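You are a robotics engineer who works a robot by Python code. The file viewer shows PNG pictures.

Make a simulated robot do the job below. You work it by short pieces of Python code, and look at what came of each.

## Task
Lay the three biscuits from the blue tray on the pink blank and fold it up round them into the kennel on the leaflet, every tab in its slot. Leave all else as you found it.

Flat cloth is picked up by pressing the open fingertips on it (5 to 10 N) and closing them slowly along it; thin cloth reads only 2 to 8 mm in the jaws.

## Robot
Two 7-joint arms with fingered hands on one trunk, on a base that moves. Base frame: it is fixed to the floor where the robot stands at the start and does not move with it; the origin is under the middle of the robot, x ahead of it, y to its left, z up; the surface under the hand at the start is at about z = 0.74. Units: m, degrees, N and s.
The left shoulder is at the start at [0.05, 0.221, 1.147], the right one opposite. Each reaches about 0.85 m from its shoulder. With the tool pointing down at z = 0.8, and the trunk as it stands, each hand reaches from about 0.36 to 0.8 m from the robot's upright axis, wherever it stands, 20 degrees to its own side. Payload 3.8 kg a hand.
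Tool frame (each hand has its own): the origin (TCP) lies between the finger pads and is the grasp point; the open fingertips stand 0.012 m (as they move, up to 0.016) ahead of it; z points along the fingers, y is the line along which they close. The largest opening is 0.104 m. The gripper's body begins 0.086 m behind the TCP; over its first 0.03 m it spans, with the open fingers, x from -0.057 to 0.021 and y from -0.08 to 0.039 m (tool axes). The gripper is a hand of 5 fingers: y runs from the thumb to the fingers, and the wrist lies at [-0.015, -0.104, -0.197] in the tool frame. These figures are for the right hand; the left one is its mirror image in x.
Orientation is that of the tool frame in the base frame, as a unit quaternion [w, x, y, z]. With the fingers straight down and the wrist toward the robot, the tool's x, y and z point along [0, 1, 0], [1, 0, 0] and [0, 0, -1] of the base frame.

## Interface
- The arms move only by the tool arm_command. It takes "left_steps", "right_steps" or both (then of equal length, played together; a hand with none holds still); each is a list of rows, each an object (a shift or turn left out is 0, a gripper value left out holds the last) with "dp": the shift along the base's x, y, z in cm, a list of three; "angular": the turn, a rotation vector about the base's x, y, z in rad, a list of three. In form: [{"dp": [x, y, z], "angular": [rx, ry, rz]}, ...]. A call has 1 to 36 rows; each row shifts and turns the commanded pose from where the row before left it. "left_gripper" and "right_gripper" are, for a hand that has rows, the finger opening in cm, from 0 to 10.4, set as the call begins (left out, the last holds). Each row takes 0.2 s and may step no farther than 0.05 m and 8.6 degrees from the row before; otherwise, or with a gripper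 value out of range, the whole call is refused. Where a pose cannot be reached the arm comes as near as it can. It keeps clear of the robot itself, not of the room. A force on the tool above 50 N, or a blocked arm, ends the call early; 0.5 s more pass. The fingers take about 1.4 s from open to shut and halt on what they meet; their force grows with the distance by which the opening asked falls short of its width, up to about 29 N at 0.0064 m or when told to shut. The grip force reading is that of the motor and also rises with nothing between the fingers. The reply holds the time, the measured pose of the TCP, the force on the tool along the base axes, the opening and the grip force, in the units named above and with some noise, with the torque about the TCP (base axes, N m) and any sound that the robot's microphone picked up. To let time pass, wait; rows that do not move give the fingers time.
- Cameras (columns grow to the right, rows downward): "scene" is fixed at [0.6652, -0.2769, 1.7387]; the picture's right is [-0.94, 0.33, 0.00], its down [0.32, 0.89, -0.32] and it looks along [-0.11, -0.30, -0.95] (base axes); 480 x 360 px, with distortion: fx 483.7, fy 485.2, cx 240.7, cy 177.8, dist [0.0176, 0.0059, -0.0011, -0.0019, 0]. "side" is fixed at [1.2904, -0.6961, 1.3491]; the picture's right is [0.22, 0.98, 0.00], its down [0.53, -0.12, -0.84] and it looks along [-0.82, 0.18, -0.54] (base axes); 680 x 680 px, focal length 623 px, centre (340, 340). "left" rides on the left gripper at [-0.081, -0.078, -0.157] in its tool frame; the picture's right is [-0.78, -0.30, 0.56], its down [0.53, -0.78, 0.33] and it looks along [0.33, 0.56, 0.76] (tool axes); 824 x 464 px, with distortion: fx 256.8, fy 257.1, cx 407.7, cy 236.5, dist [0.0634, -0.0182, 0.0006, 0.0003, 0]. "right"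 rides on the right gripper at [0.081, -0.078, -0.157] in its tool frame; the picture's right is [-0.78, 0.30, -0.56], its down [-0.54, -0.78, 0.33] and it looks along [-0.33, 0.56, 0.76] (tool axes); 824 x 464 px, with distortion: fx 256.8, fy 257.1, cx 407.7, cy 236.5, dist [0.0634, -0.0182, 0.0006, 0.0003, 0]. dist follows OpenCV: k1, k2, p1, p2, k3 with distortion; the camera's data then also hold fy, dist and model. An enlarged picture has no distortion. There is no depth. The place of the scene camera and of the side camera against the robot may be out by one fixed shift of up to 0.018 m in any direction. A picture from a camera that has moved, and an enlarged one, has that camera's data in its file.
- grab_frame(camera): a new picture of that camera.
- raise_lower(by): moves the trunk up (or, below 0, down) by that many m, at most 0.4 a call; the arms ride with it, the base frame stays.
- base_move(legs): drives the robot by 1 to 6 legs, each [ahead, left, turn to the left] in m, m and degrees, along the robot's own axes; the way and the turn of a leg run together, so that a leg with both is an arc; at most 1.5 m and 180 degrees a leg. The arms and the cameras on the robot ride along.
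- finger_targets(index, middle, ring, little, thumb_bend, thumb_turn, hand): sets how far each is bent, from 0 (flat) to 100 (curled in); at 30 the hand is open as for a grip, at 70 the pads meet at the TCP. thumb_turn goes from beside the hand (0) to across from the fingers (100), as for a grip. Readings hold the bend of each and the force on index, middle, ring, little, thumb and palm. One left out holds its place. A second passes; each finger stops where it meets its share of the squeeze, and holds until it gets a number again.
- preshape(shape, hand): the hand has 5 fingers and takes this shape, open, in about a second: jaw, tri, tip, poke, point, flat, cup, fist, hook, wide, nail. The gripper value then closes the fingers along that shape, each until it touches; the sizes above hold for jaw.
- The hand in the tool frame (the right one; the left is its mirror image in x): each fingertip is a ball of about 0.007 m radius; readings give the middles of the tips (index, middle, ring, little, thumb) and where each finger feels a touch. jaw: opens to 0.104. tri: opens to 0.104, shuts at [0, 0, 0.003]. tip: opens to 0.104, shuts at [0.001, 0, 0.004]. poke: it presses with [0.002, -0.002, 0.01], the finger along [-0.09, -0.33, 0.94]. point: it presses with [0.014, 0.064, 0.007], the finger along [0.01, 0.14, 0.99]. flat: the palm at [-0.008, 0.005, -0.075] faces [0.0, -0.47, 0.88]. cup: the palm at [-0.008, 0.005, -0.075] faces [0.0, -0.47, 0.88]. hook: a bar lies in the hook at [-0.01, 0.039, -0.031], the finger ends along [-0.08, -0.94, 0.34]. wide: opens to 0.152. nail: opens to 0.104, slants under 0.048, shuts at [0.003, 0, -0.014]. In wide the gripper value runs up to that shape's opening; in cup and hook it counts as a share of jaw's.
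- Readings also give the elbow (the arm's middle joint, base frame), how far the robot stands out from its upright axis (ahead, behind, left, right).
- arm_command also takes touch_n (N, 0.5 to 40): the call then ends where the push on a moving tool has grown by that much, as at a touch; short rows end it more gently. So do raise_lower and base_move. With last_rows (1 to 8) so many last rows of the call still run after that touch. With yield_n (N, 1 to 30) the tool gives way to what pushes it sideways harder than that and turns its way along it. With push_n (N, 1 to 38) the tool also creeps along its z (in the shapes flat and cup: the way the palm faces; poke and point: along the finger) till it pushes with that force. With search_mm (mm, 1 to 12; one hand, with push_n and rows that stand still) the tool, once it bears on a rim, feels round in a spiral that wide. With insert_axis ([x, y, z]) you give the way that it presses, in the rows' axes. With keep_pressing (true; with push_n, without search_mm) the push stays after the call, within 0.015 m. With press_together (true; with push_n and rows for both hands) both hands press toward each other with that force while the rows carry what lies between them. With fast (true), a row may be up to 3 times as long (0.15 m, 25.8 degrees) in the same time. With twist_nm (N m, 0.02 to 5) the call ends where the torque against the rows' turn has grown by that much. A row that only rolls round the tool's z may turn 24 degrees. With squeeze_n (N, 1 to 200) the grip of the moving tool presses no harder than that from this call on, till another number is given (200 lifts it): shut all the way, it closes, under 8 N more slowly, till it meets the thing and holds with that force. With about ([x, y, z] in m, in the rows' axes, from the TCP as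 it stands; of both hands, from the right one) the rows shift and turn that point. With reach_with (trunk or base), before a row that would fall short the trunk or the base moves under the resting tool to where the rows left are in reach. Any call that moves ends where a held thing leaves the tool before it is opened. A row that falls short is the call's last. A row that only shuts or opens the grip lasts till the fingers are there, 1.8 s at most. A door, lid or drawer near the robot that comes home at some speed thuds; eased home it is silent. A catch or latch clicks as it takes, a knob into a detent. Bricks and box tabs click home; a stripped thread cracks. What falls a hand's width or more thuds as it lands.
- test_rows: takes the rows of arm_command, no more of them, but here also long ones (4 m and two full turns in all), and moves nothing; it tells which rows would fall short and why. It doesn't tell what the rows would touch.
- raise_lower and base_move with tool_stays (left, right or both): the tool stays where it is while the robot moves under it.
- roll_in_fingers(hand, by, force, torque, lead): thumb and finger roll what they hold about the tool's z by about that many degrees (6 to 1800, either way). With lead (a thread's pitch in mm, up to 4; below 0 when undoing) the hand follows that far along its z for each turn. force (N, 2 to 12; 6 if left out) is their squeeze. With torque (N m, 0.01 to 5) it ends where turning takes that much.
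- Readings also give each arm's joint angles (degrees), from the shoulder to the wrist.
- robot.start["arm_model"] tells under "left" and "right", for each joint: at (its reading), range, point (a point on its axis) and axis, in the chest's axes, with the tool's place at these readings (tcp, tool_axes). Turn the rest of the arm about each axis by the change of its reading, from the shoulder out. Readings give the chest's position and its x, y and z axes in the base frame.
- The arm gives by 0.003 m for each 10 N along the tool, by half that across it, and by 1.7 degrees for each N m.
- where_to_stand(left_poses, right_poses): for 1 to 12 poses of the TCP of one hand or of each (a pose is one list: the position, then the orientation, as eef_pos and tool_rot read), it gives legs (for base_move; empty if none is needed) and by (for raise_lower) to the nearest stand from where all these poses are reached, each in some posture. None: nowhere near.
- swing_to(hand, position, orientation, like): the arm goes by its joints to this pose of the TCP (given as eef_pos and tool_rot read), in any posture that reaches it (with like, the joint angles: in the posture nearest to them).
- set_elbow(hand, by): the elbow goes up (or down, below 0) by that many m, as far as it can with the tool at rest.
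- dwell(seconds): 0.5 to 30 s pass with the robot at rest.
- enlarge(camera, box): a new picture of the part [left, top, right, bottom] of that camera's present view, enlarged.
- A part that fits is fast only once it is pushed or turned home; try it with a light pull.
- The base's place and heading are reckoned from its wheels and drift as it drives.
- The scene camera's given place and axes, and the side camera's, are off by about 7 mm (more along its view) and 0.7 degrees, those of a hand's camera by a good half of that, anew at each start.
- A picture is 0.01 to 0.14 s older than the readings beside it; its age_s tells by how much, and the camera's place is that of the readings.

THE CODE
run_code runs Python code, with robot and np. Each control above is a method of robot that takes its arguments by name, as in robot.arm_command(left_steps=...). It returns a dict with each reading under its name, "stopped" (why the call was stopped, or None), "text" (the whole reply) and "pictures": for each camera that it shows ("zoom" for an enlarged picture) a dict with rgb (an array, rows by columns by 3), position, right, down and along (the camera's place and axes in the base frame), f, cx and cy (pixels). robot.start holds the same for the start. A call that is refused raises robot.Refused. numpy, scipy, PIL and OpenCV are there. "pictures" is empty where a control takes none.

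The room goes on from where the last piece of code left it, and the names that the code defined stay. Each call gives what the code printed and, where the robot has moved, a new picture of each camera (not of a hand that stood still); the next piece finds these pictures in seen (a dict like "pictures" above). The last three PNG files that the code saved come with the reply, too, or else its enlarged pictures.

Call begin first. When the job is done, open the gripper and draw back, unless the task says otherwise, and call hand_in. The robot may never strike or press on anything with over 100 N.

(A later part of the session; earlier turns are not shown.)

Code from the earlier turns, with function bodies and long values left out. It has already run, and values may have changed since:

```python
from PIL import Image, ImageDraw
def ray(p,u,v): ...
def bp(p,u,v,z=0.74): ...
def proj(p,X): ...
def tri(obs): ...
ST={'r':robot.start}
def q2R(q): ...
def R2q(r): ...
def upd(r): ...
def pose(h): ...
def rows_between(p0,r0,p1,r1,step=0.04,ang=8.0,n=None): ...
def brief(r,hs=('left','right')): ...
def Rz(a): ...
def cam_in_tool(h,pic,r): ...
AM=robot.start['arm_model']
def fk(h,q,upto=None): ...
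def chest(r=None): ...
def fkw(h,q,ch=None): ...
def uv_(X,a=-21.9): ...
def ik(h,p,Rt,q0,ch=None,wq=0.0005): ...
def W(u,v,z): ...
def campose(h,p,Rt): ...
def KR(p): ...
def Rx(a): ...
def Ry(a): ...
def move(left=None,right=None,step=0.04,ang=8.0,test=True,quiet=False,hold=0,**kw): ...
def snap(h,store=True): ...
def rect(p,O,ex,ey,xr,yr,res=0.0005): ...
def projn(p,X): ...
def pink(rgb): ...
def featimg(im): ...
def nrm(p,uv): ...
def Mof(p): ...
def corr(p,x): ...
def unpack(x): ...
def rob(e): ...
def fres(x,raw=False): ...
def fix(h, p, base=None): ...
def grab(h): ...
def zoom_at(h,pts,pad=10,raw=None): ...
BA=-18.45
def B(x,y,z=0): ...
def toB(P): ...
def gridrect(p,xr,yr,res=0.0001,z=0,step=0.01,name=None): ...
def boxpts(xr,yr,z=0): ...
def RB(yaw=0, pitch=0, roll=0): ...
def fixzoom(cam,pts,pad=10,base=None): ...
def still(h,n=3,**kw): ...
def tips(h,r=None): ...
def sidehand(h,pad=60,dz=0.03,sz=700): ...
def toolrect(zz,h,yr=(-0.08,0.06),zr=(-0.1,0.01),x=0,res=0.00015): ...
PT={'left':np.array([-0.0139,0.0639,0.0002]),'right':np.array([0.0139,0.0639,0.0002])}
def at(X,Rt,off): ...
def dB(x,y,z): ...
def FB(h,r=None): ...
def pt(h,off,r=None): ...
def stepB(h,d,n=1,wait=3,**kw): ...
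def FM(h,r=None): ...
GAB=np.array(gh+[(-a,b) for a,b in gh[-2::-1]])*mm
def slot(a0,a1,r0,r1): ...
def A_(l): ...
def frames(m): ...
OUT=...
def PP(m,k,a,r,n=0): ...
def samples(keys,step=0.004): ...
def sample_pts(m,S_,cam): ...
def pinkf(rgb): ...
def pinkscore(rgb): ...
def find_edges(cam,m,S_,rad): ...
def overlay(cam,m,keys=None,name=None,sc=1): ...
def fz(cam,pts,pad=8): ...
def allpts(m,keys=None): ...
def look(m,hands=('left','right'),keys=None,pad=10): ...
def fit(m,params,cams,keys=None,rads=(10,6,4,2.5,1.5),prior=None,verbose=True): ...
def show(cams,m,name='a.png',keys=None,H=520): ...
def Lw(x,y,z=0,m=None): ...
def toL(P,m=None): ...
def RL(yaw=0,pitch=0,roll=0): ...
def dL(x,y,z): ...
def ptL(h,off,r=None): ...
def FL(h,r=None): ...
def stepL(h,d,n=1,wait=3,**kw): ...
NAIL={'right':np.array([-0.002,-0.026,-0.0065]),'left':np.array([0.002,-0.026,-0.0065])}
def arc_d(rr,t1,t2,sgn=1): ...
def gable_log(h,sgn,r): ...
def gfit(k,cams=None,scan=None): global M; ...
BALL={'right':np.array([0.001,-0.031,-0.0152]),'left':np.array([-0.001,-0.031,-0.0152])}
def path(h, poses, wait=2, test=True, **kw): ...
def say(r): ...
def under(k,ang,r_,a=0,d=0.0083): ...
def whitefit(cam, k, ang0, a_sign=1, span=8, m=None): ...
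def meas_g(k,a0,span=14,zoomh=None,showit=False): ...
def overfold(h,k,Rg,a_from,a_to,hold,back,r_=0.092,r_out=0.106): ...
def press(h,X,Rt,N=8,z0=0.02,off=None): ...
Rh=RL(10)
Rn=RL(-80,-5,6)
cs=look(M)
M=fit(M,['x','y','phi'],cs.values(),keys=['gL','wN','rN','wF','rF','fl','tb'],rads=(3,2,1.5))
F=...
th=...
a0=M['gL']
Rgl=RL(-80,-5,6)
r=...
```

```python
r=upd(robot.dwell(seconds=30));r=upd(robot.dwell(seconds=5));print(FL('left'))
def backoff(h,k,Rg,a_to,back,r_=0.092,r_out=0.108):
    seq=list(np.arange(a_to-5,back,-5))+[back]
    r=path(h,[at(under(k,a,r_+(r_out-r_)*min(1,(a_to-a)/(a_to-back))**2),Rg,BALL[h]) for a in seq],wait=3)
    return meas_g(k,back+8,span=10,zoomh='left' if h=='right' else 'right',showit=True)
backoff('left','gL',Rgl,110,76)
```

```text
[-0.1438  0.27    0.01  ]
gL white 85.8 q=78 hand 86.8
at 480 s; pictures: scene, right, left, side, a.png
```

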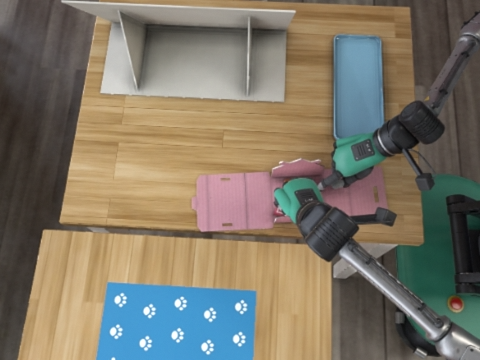

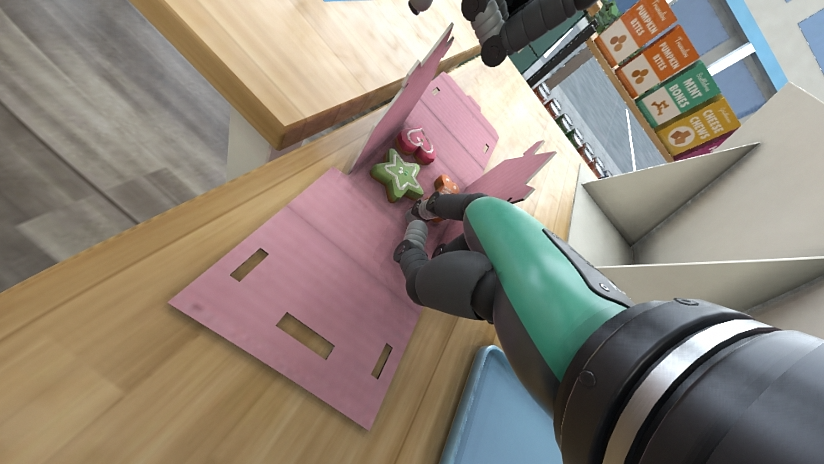

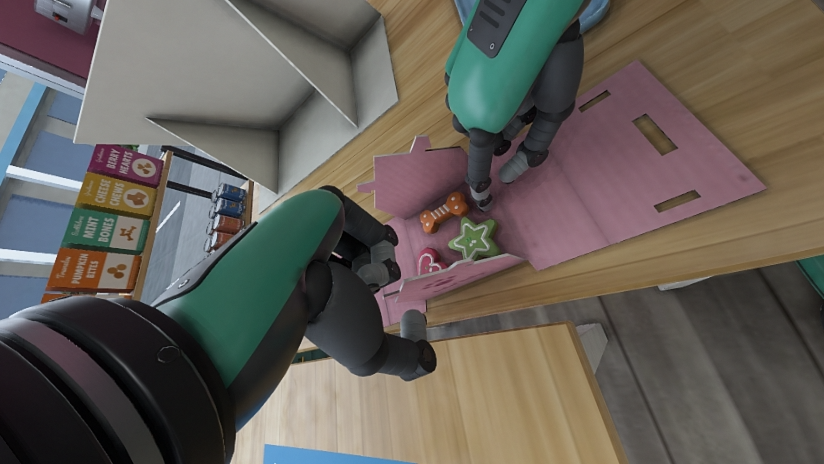

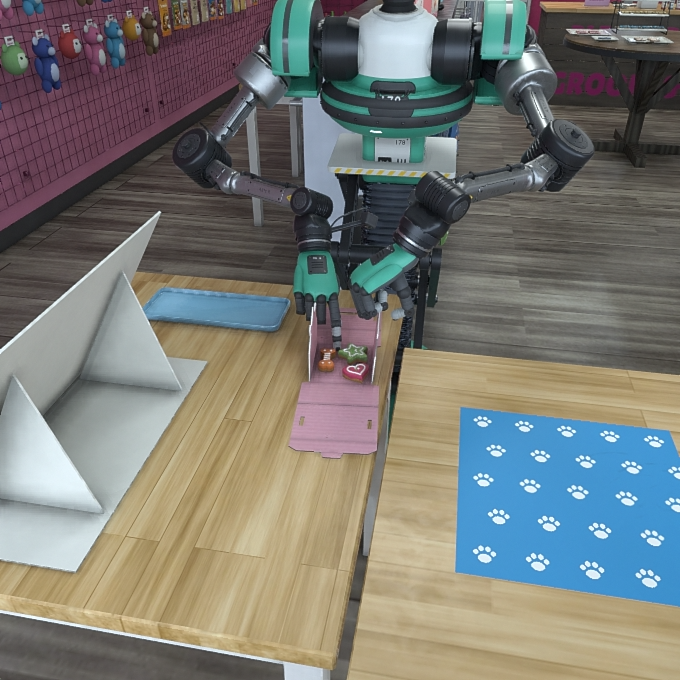

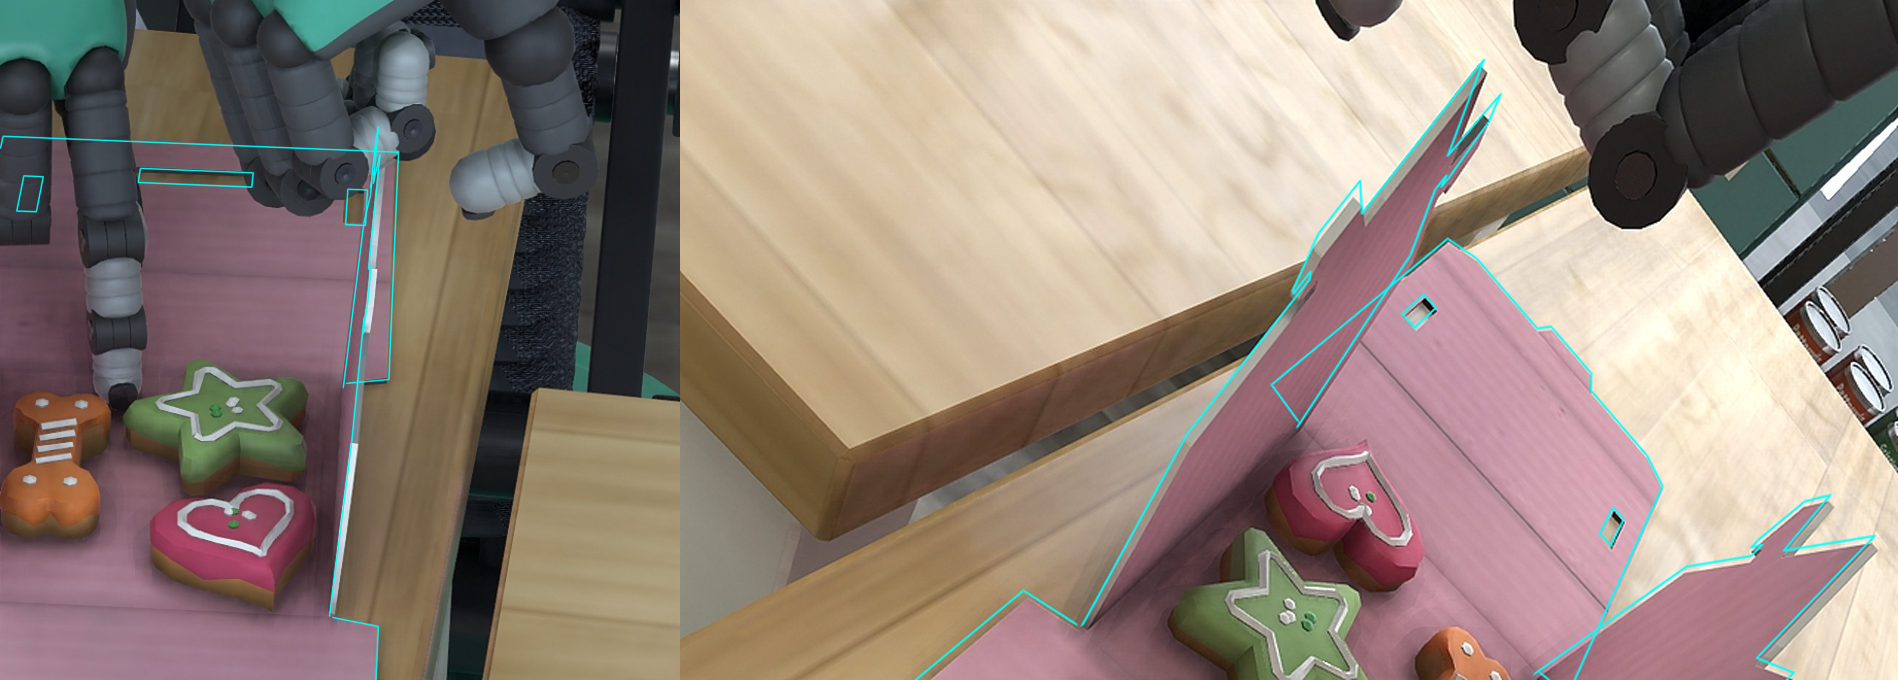

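```python
r=path('left',[at(under('gL',82,0.098),Rgl,BALL['left'])]+[at(under('gL',a,0.092),Rgl,BALL['left']) for a in (86,90,95,100,105,110)],wait=2)
r=upd(robot.dwell(seconds=9));backoff('left','gL',Rgl,110,80);meas_g('gR',90,span=5)
```

```text
gL white 85.9 q=85 hand 86.8
gR white 90.4 q=115
at 493 s; pictures: scene, right, left, side, a.png
```

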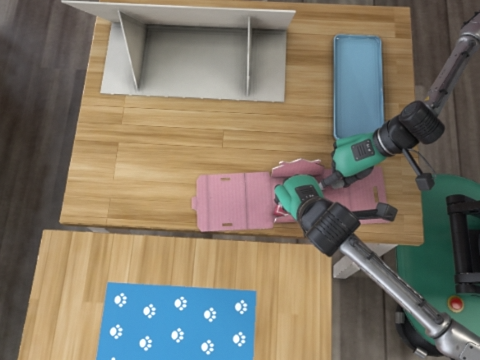

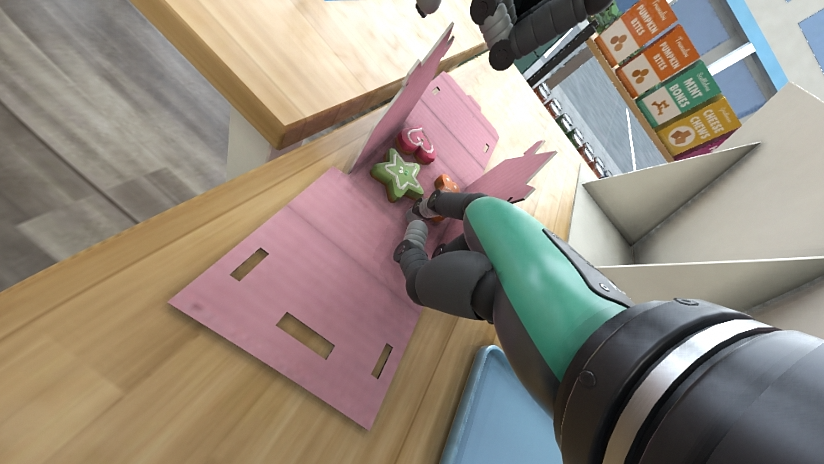

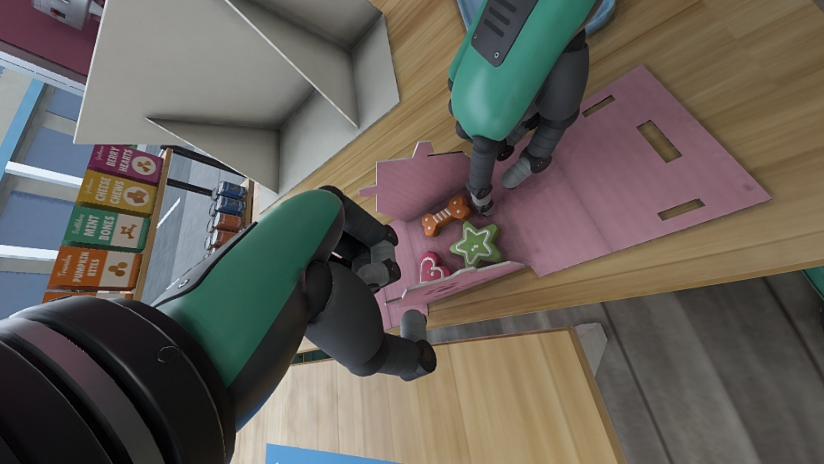

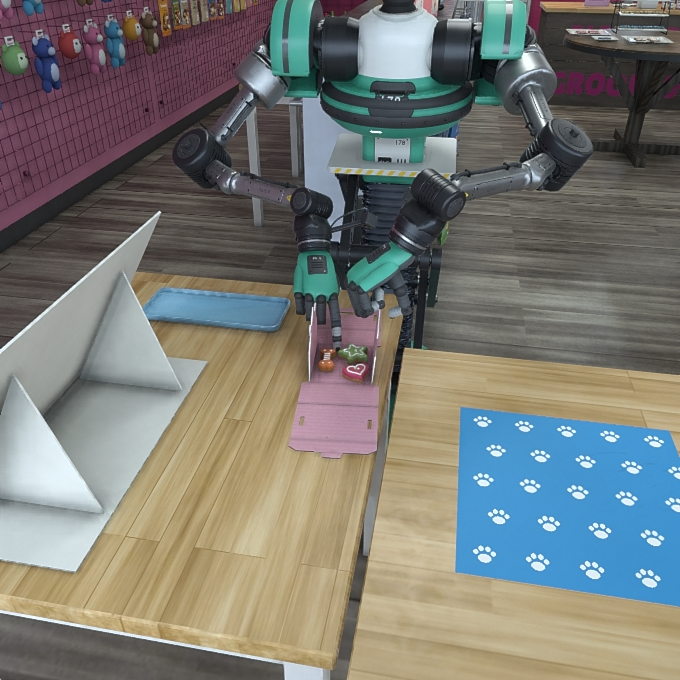

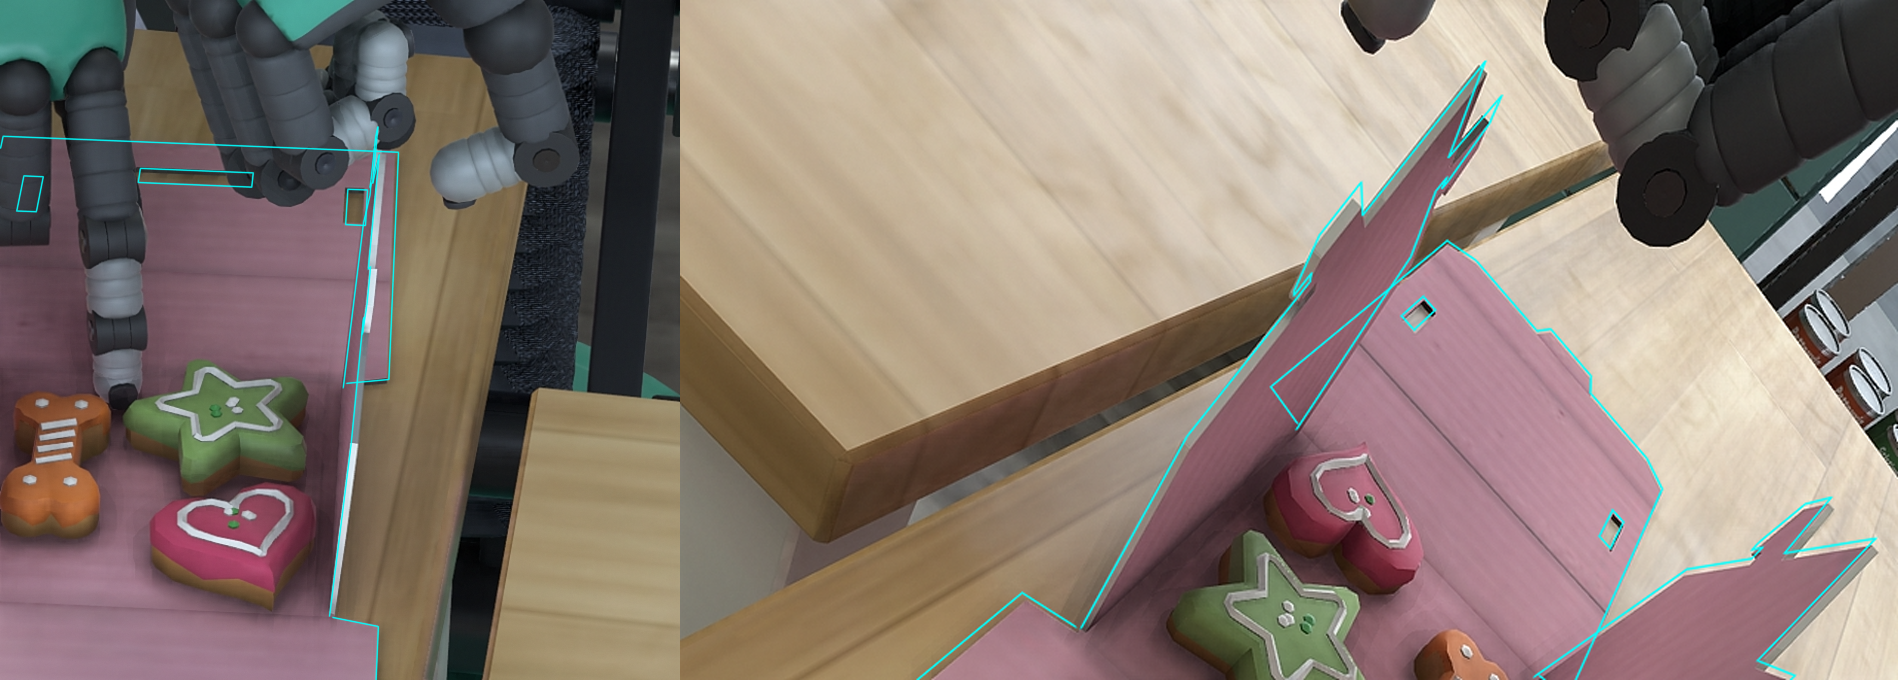

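```python
r=path('left',[at(under('gL',82,0.098),Rgl,BALL['left'])]+[at(under('gL',a,0.092),Rgl,BALL['left']) for a in (86,90,95,100,105,110,112,113.7)],wait=3)
meas_g('gL',114,span=5);backoff('left','gL',Rgl,114,83);meas_g('gR',90,span=5)
```

```text
gL white 113.7 q=53
gL white 87.2 q=85 hand 88.1
gR white 90.4 q=115
at 498 s; pictures: scene, left, side, a.png
```

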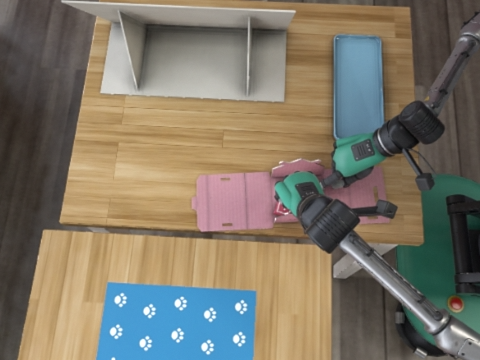

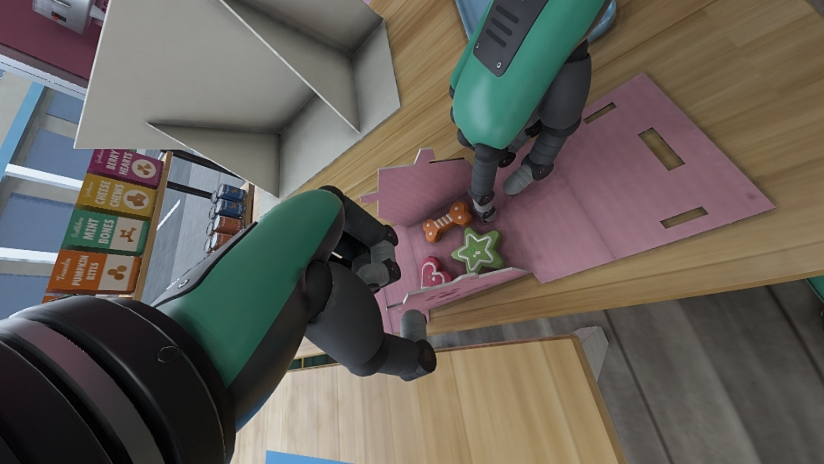

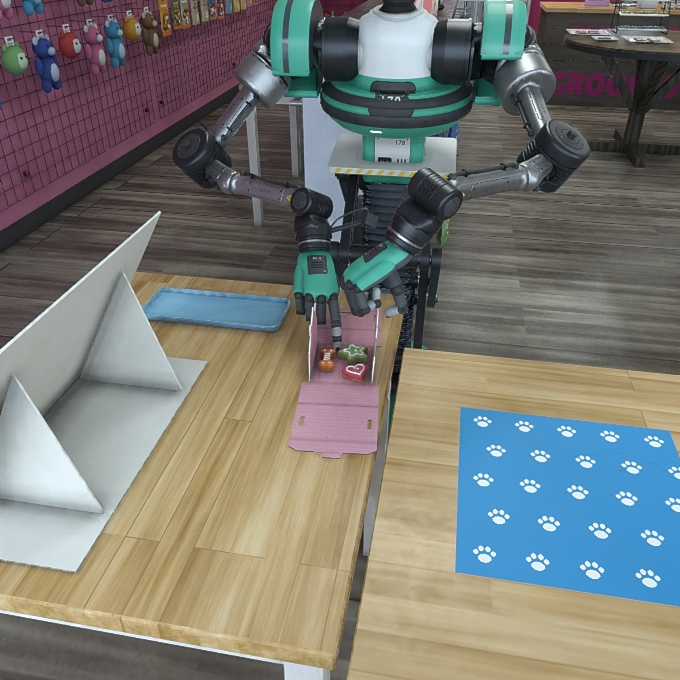

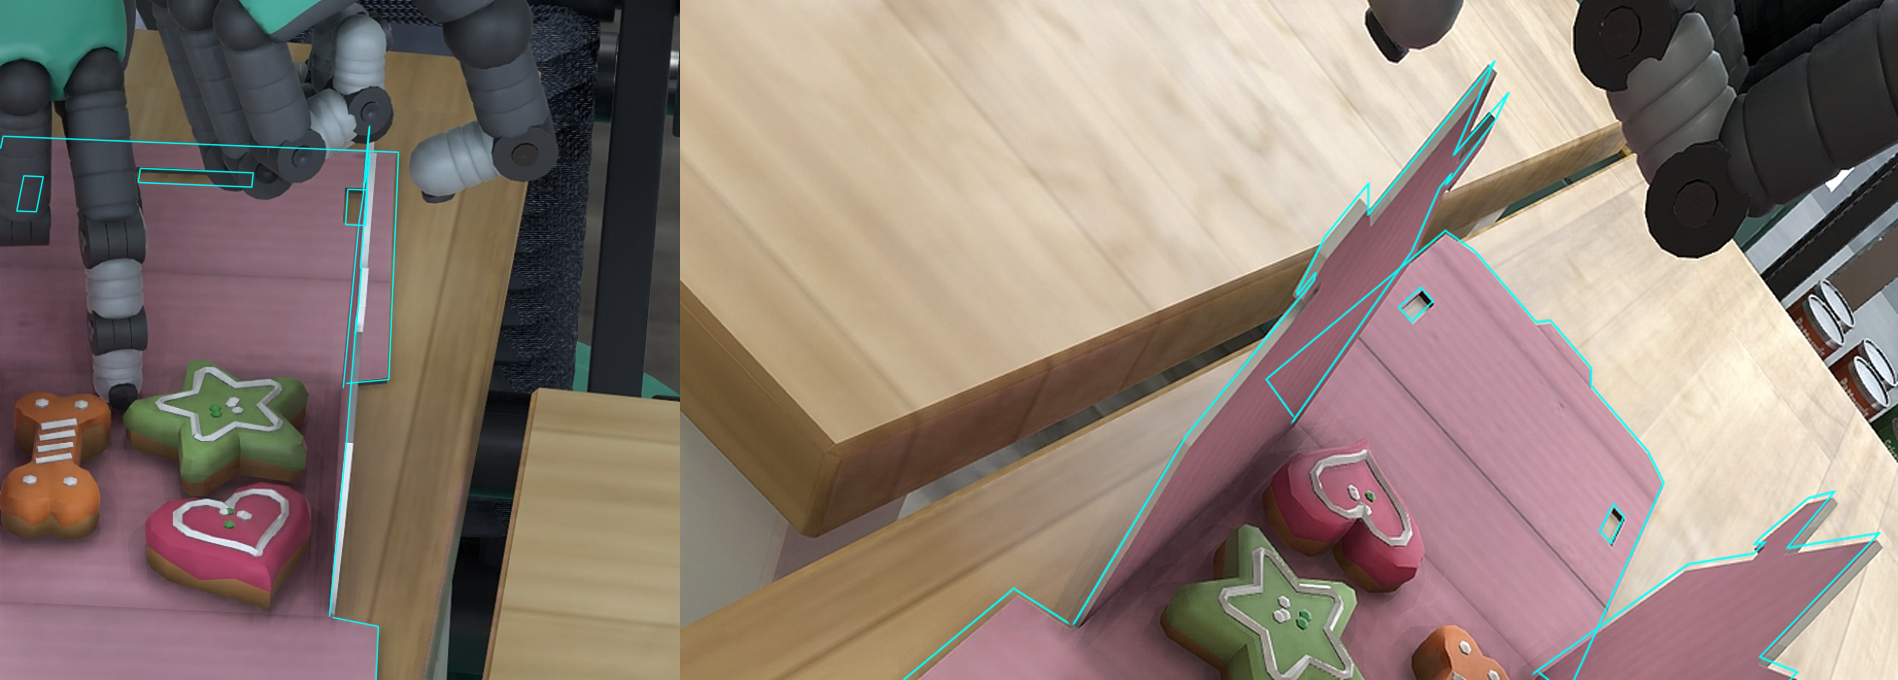

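```python
r=path('left',[at(under('gL',84,0.098),Rgl,BALL['left'])]+[at(under('gL',a,0.092),Rgl,BALL['left']) for a in (87,90,95,100,105,110,112,114)],wait=3)
meas_g('gL',114,span=5);r=upd(robot.dwell(seconds=6));backoff('left','gL',Rgl,114,84);meas_g('gR',90,span=5)
```

```text
gL white 114.2 q=52
gL white 89.2 q=83 hand 90.5
gR white 90.3 q=114
at 509 s; pictures: scene, right, side, a.png
```

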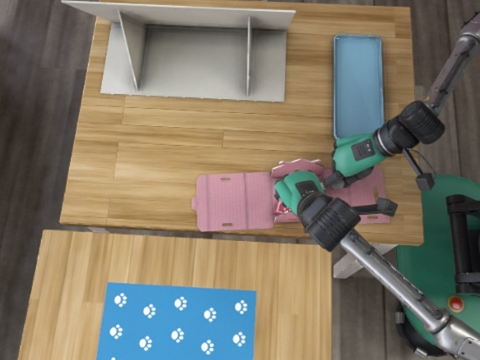

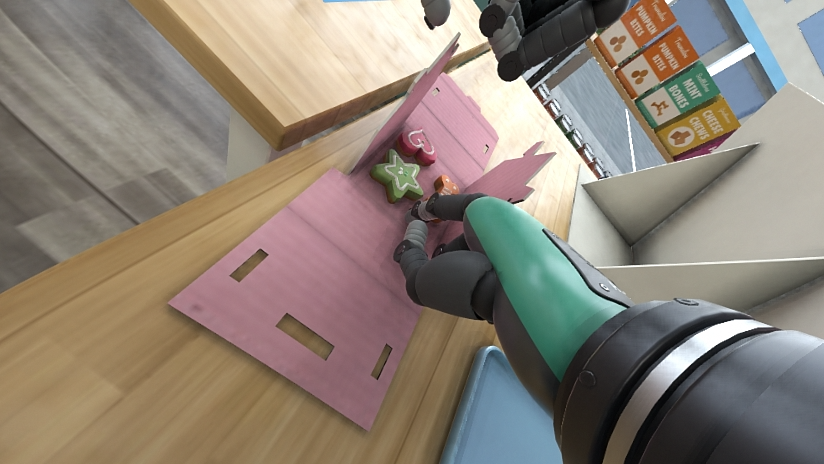

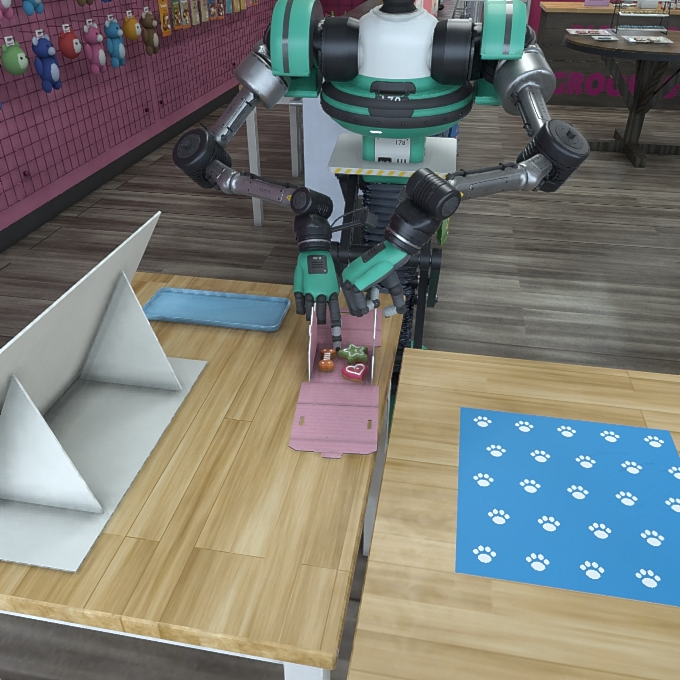

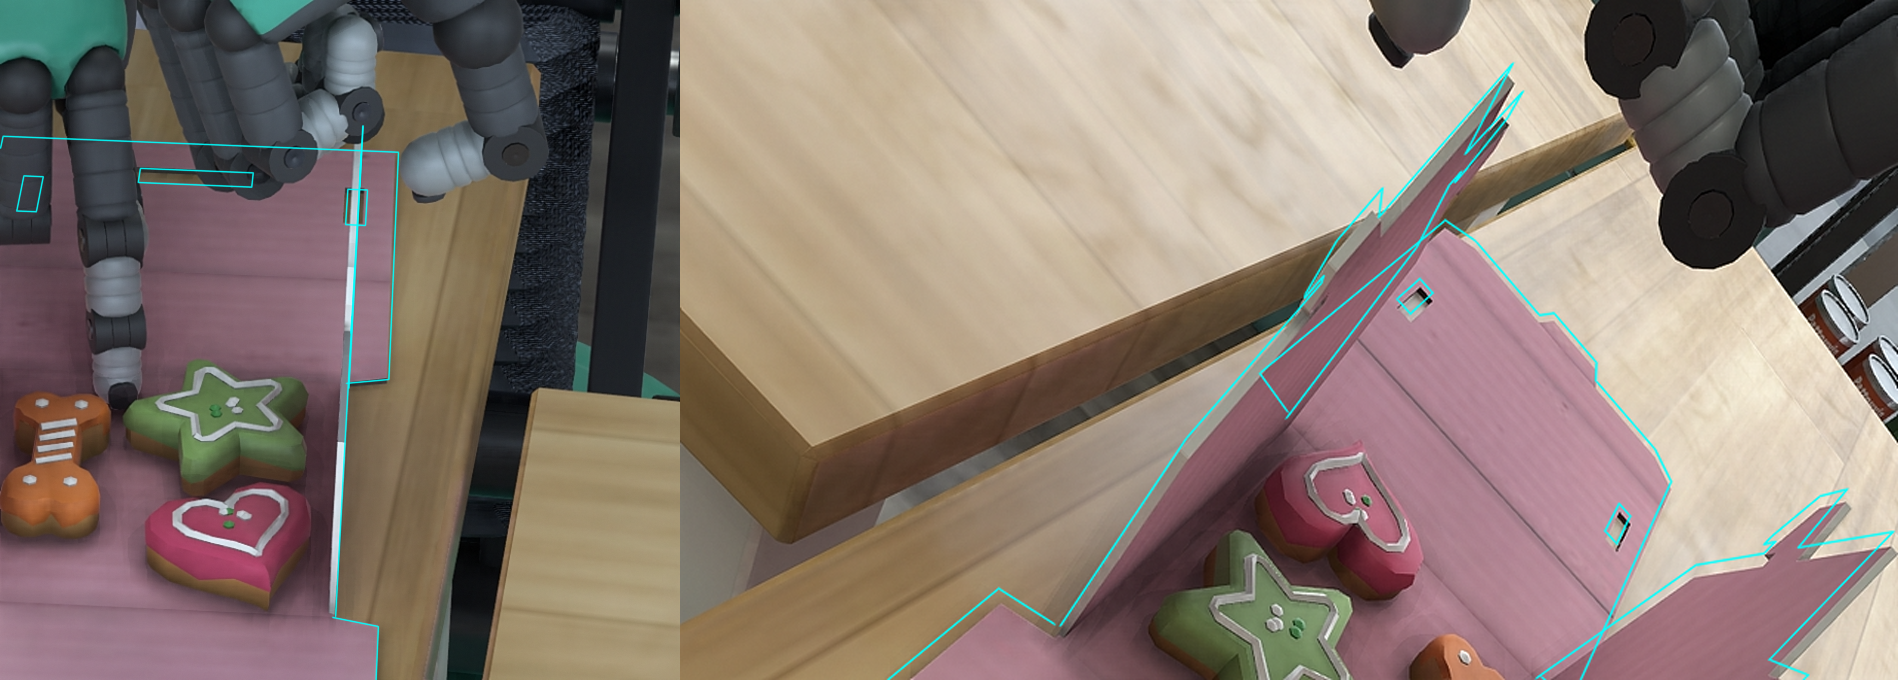

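```python
r=path('left',[at(under('gL',84,0.125),Rgl,BALL['left']),at(Lw(0,0.12,0.16),Rgl,BALL['left'])],_step=0.015)
# capsule model of the (right) hand, tool frame, mm
CURL=[((-10,30,-82),(-10,20,-32),9.5),((-10,20,-32),(-9,-6,-37),8.5),((-9,-6,-37),(-9,-8,-57),8),
      ((-28,26,-86),(-28,18,-36),9.5),((-28,18,-36),(-26,-8,-42),8.5),((-26,-8,-42),(-25,-10,-62),8),
      ((-47,18,-88),(-46,12,-46),9.5),((-46,12,-46),(-40,-9,-50),8.5),((-40,-9,-50),(-37,-10,-67),8)]
PALM=[((x,22,-88),(x*0.5-6,-45,-125),15) for x in(10,-10,-28,-44)]+[((-15,-50,-128),(-15,-75,-160),38),((-15,-85,-172),(-15,-104,-197),42),((15,-85,-165),(81,-80,-165),10),((81,-80,-165),(81,-80,-165),24)]
HM={'point':CURL+PALM+[((12,28,-83),(13,53,-42),9.5),((13,53,-42),(14,61,-17),8.5),((14,61,-17),(14,63.5,0),7.5),((10,-35,-88),(16,-14,-54),17),((16,-14,-54),(19,8,-34),10),((19,8,-34),(18.7,31,-27),8)],
    'wedge':CURL+PALM+[((10,28,-83),(8,19,-36),9.5),((8,19,-36),(6,-7,-39),8.5),((6,-7,-39),(5,-11,-53),8),((4,-33,-88),(2,-42,-62),16),((2,-45,-55),(1,-55,-23),9.5),((1,-55,-23),(1,-31,-15.2),7.7)]}
def hand_pts(h,shape,p,Rt,skip=()):
    P=[];Rad=[];I=[]
    for i,(a,b,rad) in enumerate(HM[shape]):
        if i in skip: continue
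        a=np.array(a,float);b=np.array(b,float);n=max(2,int(np.linalg.norm(b-a)/4));q=np.linspace(a,b,n)*0.001
        if h=='left': q[:,0]*=-1
        P.append(q);Rad+=[rad*0.001]*n;I+=[i]*n
    return np.array(p)+Rt.apply(np.vstack(P)),np.array(Rad),np.array(I)
from matplotlib.path import Path as MPath
```

```text
Traceback (most recent call last):
  File "code76", line 18, in <module>
    from matplotlib.path import Path as MPath
ModuleNotFoundError: No module named 'matplotlib'
at 511 s; pictures: scene, right, left, side
```

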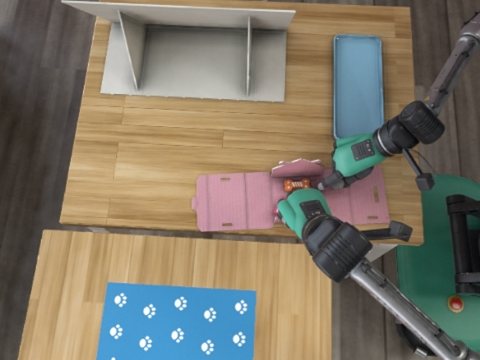

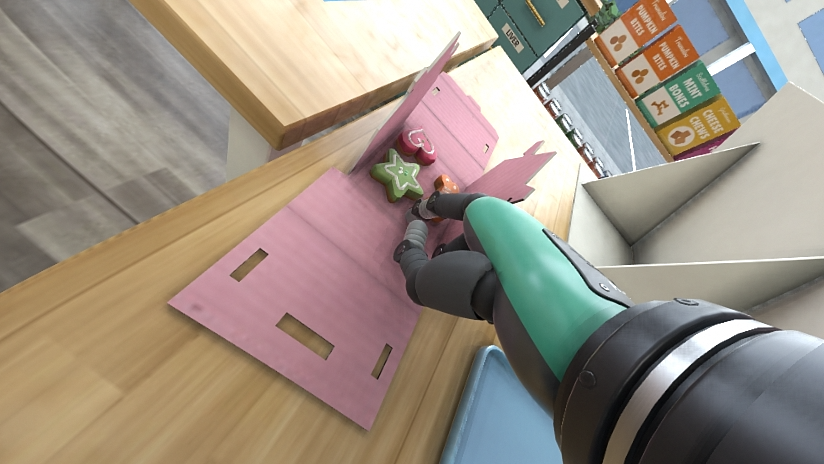

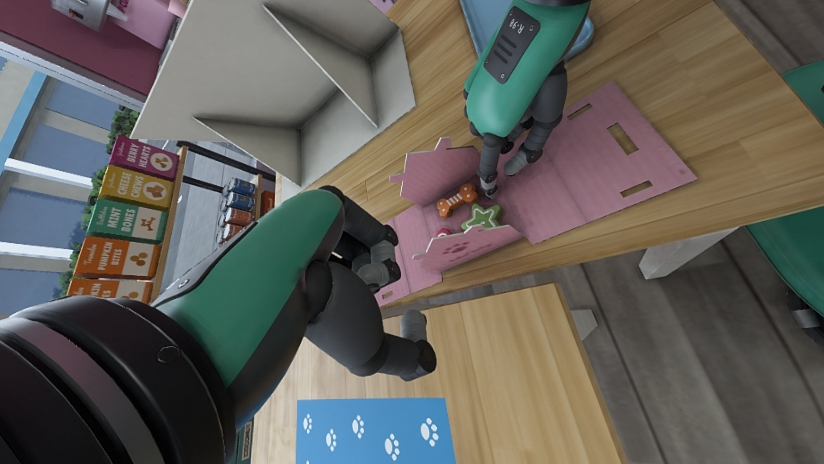

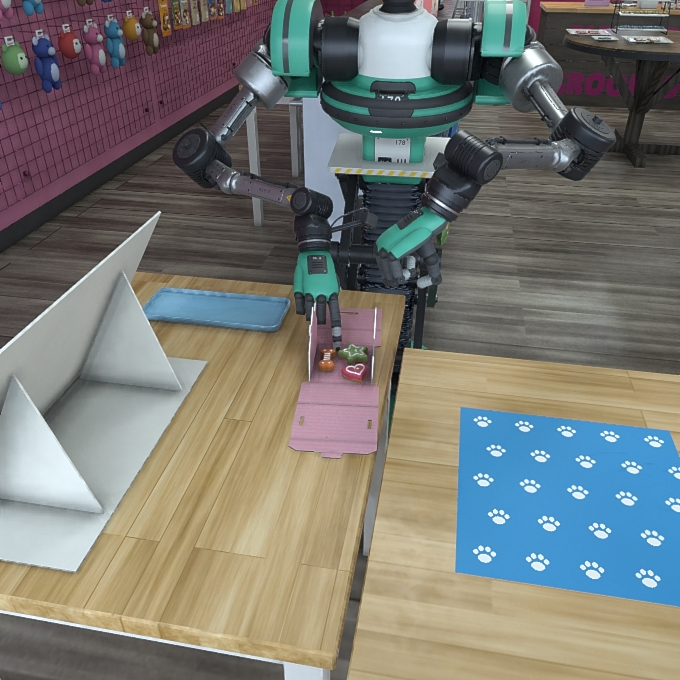

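```python
POLY={'gR':GAB,'gL':GAB,'wN':A_([(62,0),(62,55),(-62,55),(-62,0)]),'wF':A_([(62,0),(62,55),(-62,55),(-62,0)]),'rN':A_([(62,0),(62,76.5),(-62,76.5),(-62,0)]),'rF':A_([(62,0),(62,80),(-62,80),(-62,0)]),'fl':A_([(62,0),(62,16.8),(50,24.7),(-50,24.7),(-62,16.8),(-62,0)]),'tb':OUT['tb'][0]}
def pdist(P,Fr,poly):
    o,A,Rr,N=Fr;d=P-o;q=np.c_[d@A,d@Rr];n=d@N
    a=poly;b=np.roll(poly,-1,0);ab=b-a;t=np.clip(((q[:,None]-a)*ab).sum(2)/((ab**2).sum(1)+1e-12),0,1)
    e=np.linalg.norm(q[:,None]-(a+t[...,None]*ab),axis=2).min(1)
    cr=((a[:,1]>q[:,1:2])!=(b[:,1]>q[:,1:2]))&(q[:,0:1]<a[:,0]+(q[:,1:2]-a[:,1])*ab[:,0]/(ab[:,1]+1e-15))
    e[cr.sum(1)%2==1]=0
    return np.hypot(e,n)-0.001
def clear(h,shape,p,Rt,m=None,keys=None,skip=()):
    m=m or M;P,Rad,I=hand_pts(h,shape,p,Rt,skip);F=frames(m);out={}
    for k in keys or POLY:
        d=pdist(P,F[k],POLY[k])-Rad;j=d.argmin();out[k]=(round(float(d[j])*1000,1),int(I[j]))
    d=P[:,2]-Rad-0.7395;out['table']=(round(float(d.min())*1000,1),int(I[d.argmin()]))
    return out
def hh(a,b):
    P,Ra,Ia=hand_pts(*a);Q,Rb,Ib=hand_pts(*b);d=np.linalg.norm(P[:,None]-Q[None],axis=2)-Ra[:,None]-Rb[None];i,j=np.unravel_index(d.argmin(),d.shape);return round(float(d[i,j])*1000,1),int(Ia[i]),int(Ib[j])
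def reach(h,p,Rt):
    c,A=chest();sh=c+A@np.array(AM[h]['point'][1]);w=np.array(p)+Rt.apply([-0.015 if h=='right' else 0.015,-0.104,-0.197]);return round(float(np.linalg.norm(w-sh)),3)
mc=dict(M);mc.update(wN=90,rN=45)
print('now',reach('left',*pose('left')),ST['r']['left_joint angles'])
for yaw in(-90,-105,-120,-135):
  for pitch,roll in((0,0),(-15,0),(-30,0),(-15,-15),(-30,-10)):
    Rt=RL(yaw,pitch,roll);p,_=at(Lw(0.042,-0.018,0.005),Rt,PT['left'])
    print(yaw,pitch,roll,clear('left','point',p,Rt,mc,['gL','gR','rN','wF']),reach('left',p,Rt),reach('left',p+Rz(BA).apply([-0.08,0,0]),Rt))
```

```text
now 0.524 [71.8, 28.2, -59.2, 76.8, 78.2, -71.8, -38.8]
-90 0 0 {'gL': (-9.2, 21), 'gR': (23.9, 19), 'rN': (33.2, 9), 'wF': (5.9, 19), 'table': (0.2, 19)} 0.639 0.566
-90 -15 0 {'gL': (-13.7, 20), 'gR': (20.7, 18), 'rN': (27.1, 20), 'wF': (5.9, 19), 'table': (0.3, 19)} 0.643 0.57
-90 -30 0 {'gL': (10.9, 20), 'gR': (9.6, 17), 'rN': (25.0, 20), 'wF': (6.0, 19), 'table': (0.4, 19)} 0.661 0.589
-90 -15 -15 {'gL': (-1.3, 20), 'gR': (20.9, 18), 'rN': (45.0, 20), 'wF': (5.9, 19), 'table': (0.3, 19)} 0.692 0.618
-90 -30 -10 {'gL': (11.6, 20), 'gR': (10.0, 17), 'rN': (35.3, 20), 'wF': (6.0, 19), 'table': (0.4, 19)} 0.691 0.619
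-105 0 0 {'gL': (-7.4, 21), 'gR': (23.9, 19), 'rN': (43.5, 9), 'wF': (5.8, 19), 'table': (0.2, 19)} 0.682 0.607
-105 -15 0 {'gL': (-0.4, 20), 'gR': (20.6, 17), 'rN': (35.8, 9), 'wF': (5.9, 19), 'table': (0.3, 19)} 0.672 0.599
-105 -30 0 {'gL': (13.0, 20), 'gR': (9.4, 9), 'rN': (29.0, 9), 'wF': (5.9, 19), 'table': (0.4, 19)} 0.674 0.603
-105 -15 -15 {'gL': (11.6, 20), 'gR': (18.2, 17), 'rN': (58.3, 9), 'wF': (5.8, 19), 'table': (0.3, 19)} 0.724 0.65
-105 -30 -10 {'gL': (18.5, 20), 'gR': (8.0, 17), 'rN': (44.1, 9), 'wF': (5.9, 19), 'table': (0.4, 19)} 0.708 0.636
-120 0 0 {'gL': (7.9, 20), 'gR': (23.9, 19), 'rN': (52.9, 9), 'wF': (5.7, 19), 'table': (0.2, 19)} 0.722 0.648
-120 -15 0 {'gL': (14.2, 20), 'gR': (20.5, 17), 'rN': (39.6, 9), 'wF': (5.8, 19), 'table': (0.3, 19)} 0.7 0.627
-120 -30 0 {'gL': (20.0, 20), 'gR': (7.6, 0), 'rN': (26.8, 9), 'wF': (5.9, 19), 'table': (0.4, 19)} 0.686 0.615
-120 -15 -15 {'gL': (23.4, 21), 'gR': (15.4, 17), 'rN': (60.1, 9), 'wF': (5.8, 19), 'table': (0.3, 19)} 0.752 0.678
-120 -30 -10 {'gL': (28.3, 20), 'gR': (6.4, 17), 'rN': (40.6, 9), 'wF': (5.8, 19), 'table': (0.4, 19)} 0.721 0.65
-135 0 0 {'gL': (24.1, 21), 'gR': (23.8, 19), 'rN': (60.8, 9), 'wF': (5.6, 19), 'table': (0.2, 19)} 0.758 0.684
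-135 -15 0 {'gL': (26.0, 21), 'gR': (20.3, 17), 'rN': (42.6, 9), 'wF': (5.7, 19), 'table': (0.3, 19)} 0.725 0.652
-135 -30 0 {'gL': (29.7, 20), 'gR': (1.1, 0), 'rN': (24.6, 9), 'wF': (5.8, 19), 'table': (0.4, 19)} 0.696 0.626
-135 -15 -15 {'gL': (34.8, 21), 'gR': (12.9, 17), 'rN': (59.7, 9), 'wF': (5.7, 19), 'table': (0.3, 19)} 0.774 0.701
-135 -30 -10 {'gL': (38.4, 21), 'gR': (3.6, 9), 'rN': (36.2, 9), 'wF': (5.8, 19), 'table': (0.4, 19)} 0.73 0.66
at 511 s; pictures: none, as the robot has not moved
```

```python
r=move(left=(Lw(-0.02,0.2,0.16),RL(-70)),quiet=True)
r=upd(robot.preshape(shape='point',hand='left'))
rows=[{'dp':dB(-0.004,-0.0001,0)}]*14+[{'dp':[0,0,0]}]*2
print(robot.test_rows(right_steps=[{'dp':dB(-0.115,0,0)}])['text'].split('\n')[0])
p0=tips('right')[0]
r=upd(robot.arm_command(right_steps=rows,push_n=8,keep_pressing=True));print(r['stopped'],toB(tips('right')[0])-toB(p0),FL('right'))
M['x']+=(toB(tips('right')[0])-toB(p0))[0]
FLAT=['wN','rN','wF','rF','fl','tb']
cs=look(M);M=fit(M,['x','y','phi'],cs.values(),keys=FLAT,rads=(8,5,3,2,1.5));show(cs.values(),M)
```

```text
every row is in reach
None [-0.0527 -0.0019 -0.0002] [ 3.5591  0.3181 10.26  ]
fit {'x': np.float64(-55.14), 'y': np.float64(1.66), 'phi': np.float64(-0.42)} [230, 185, 227, 97]
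at 518 s; pictures: scene, right, left, side, a.png
```

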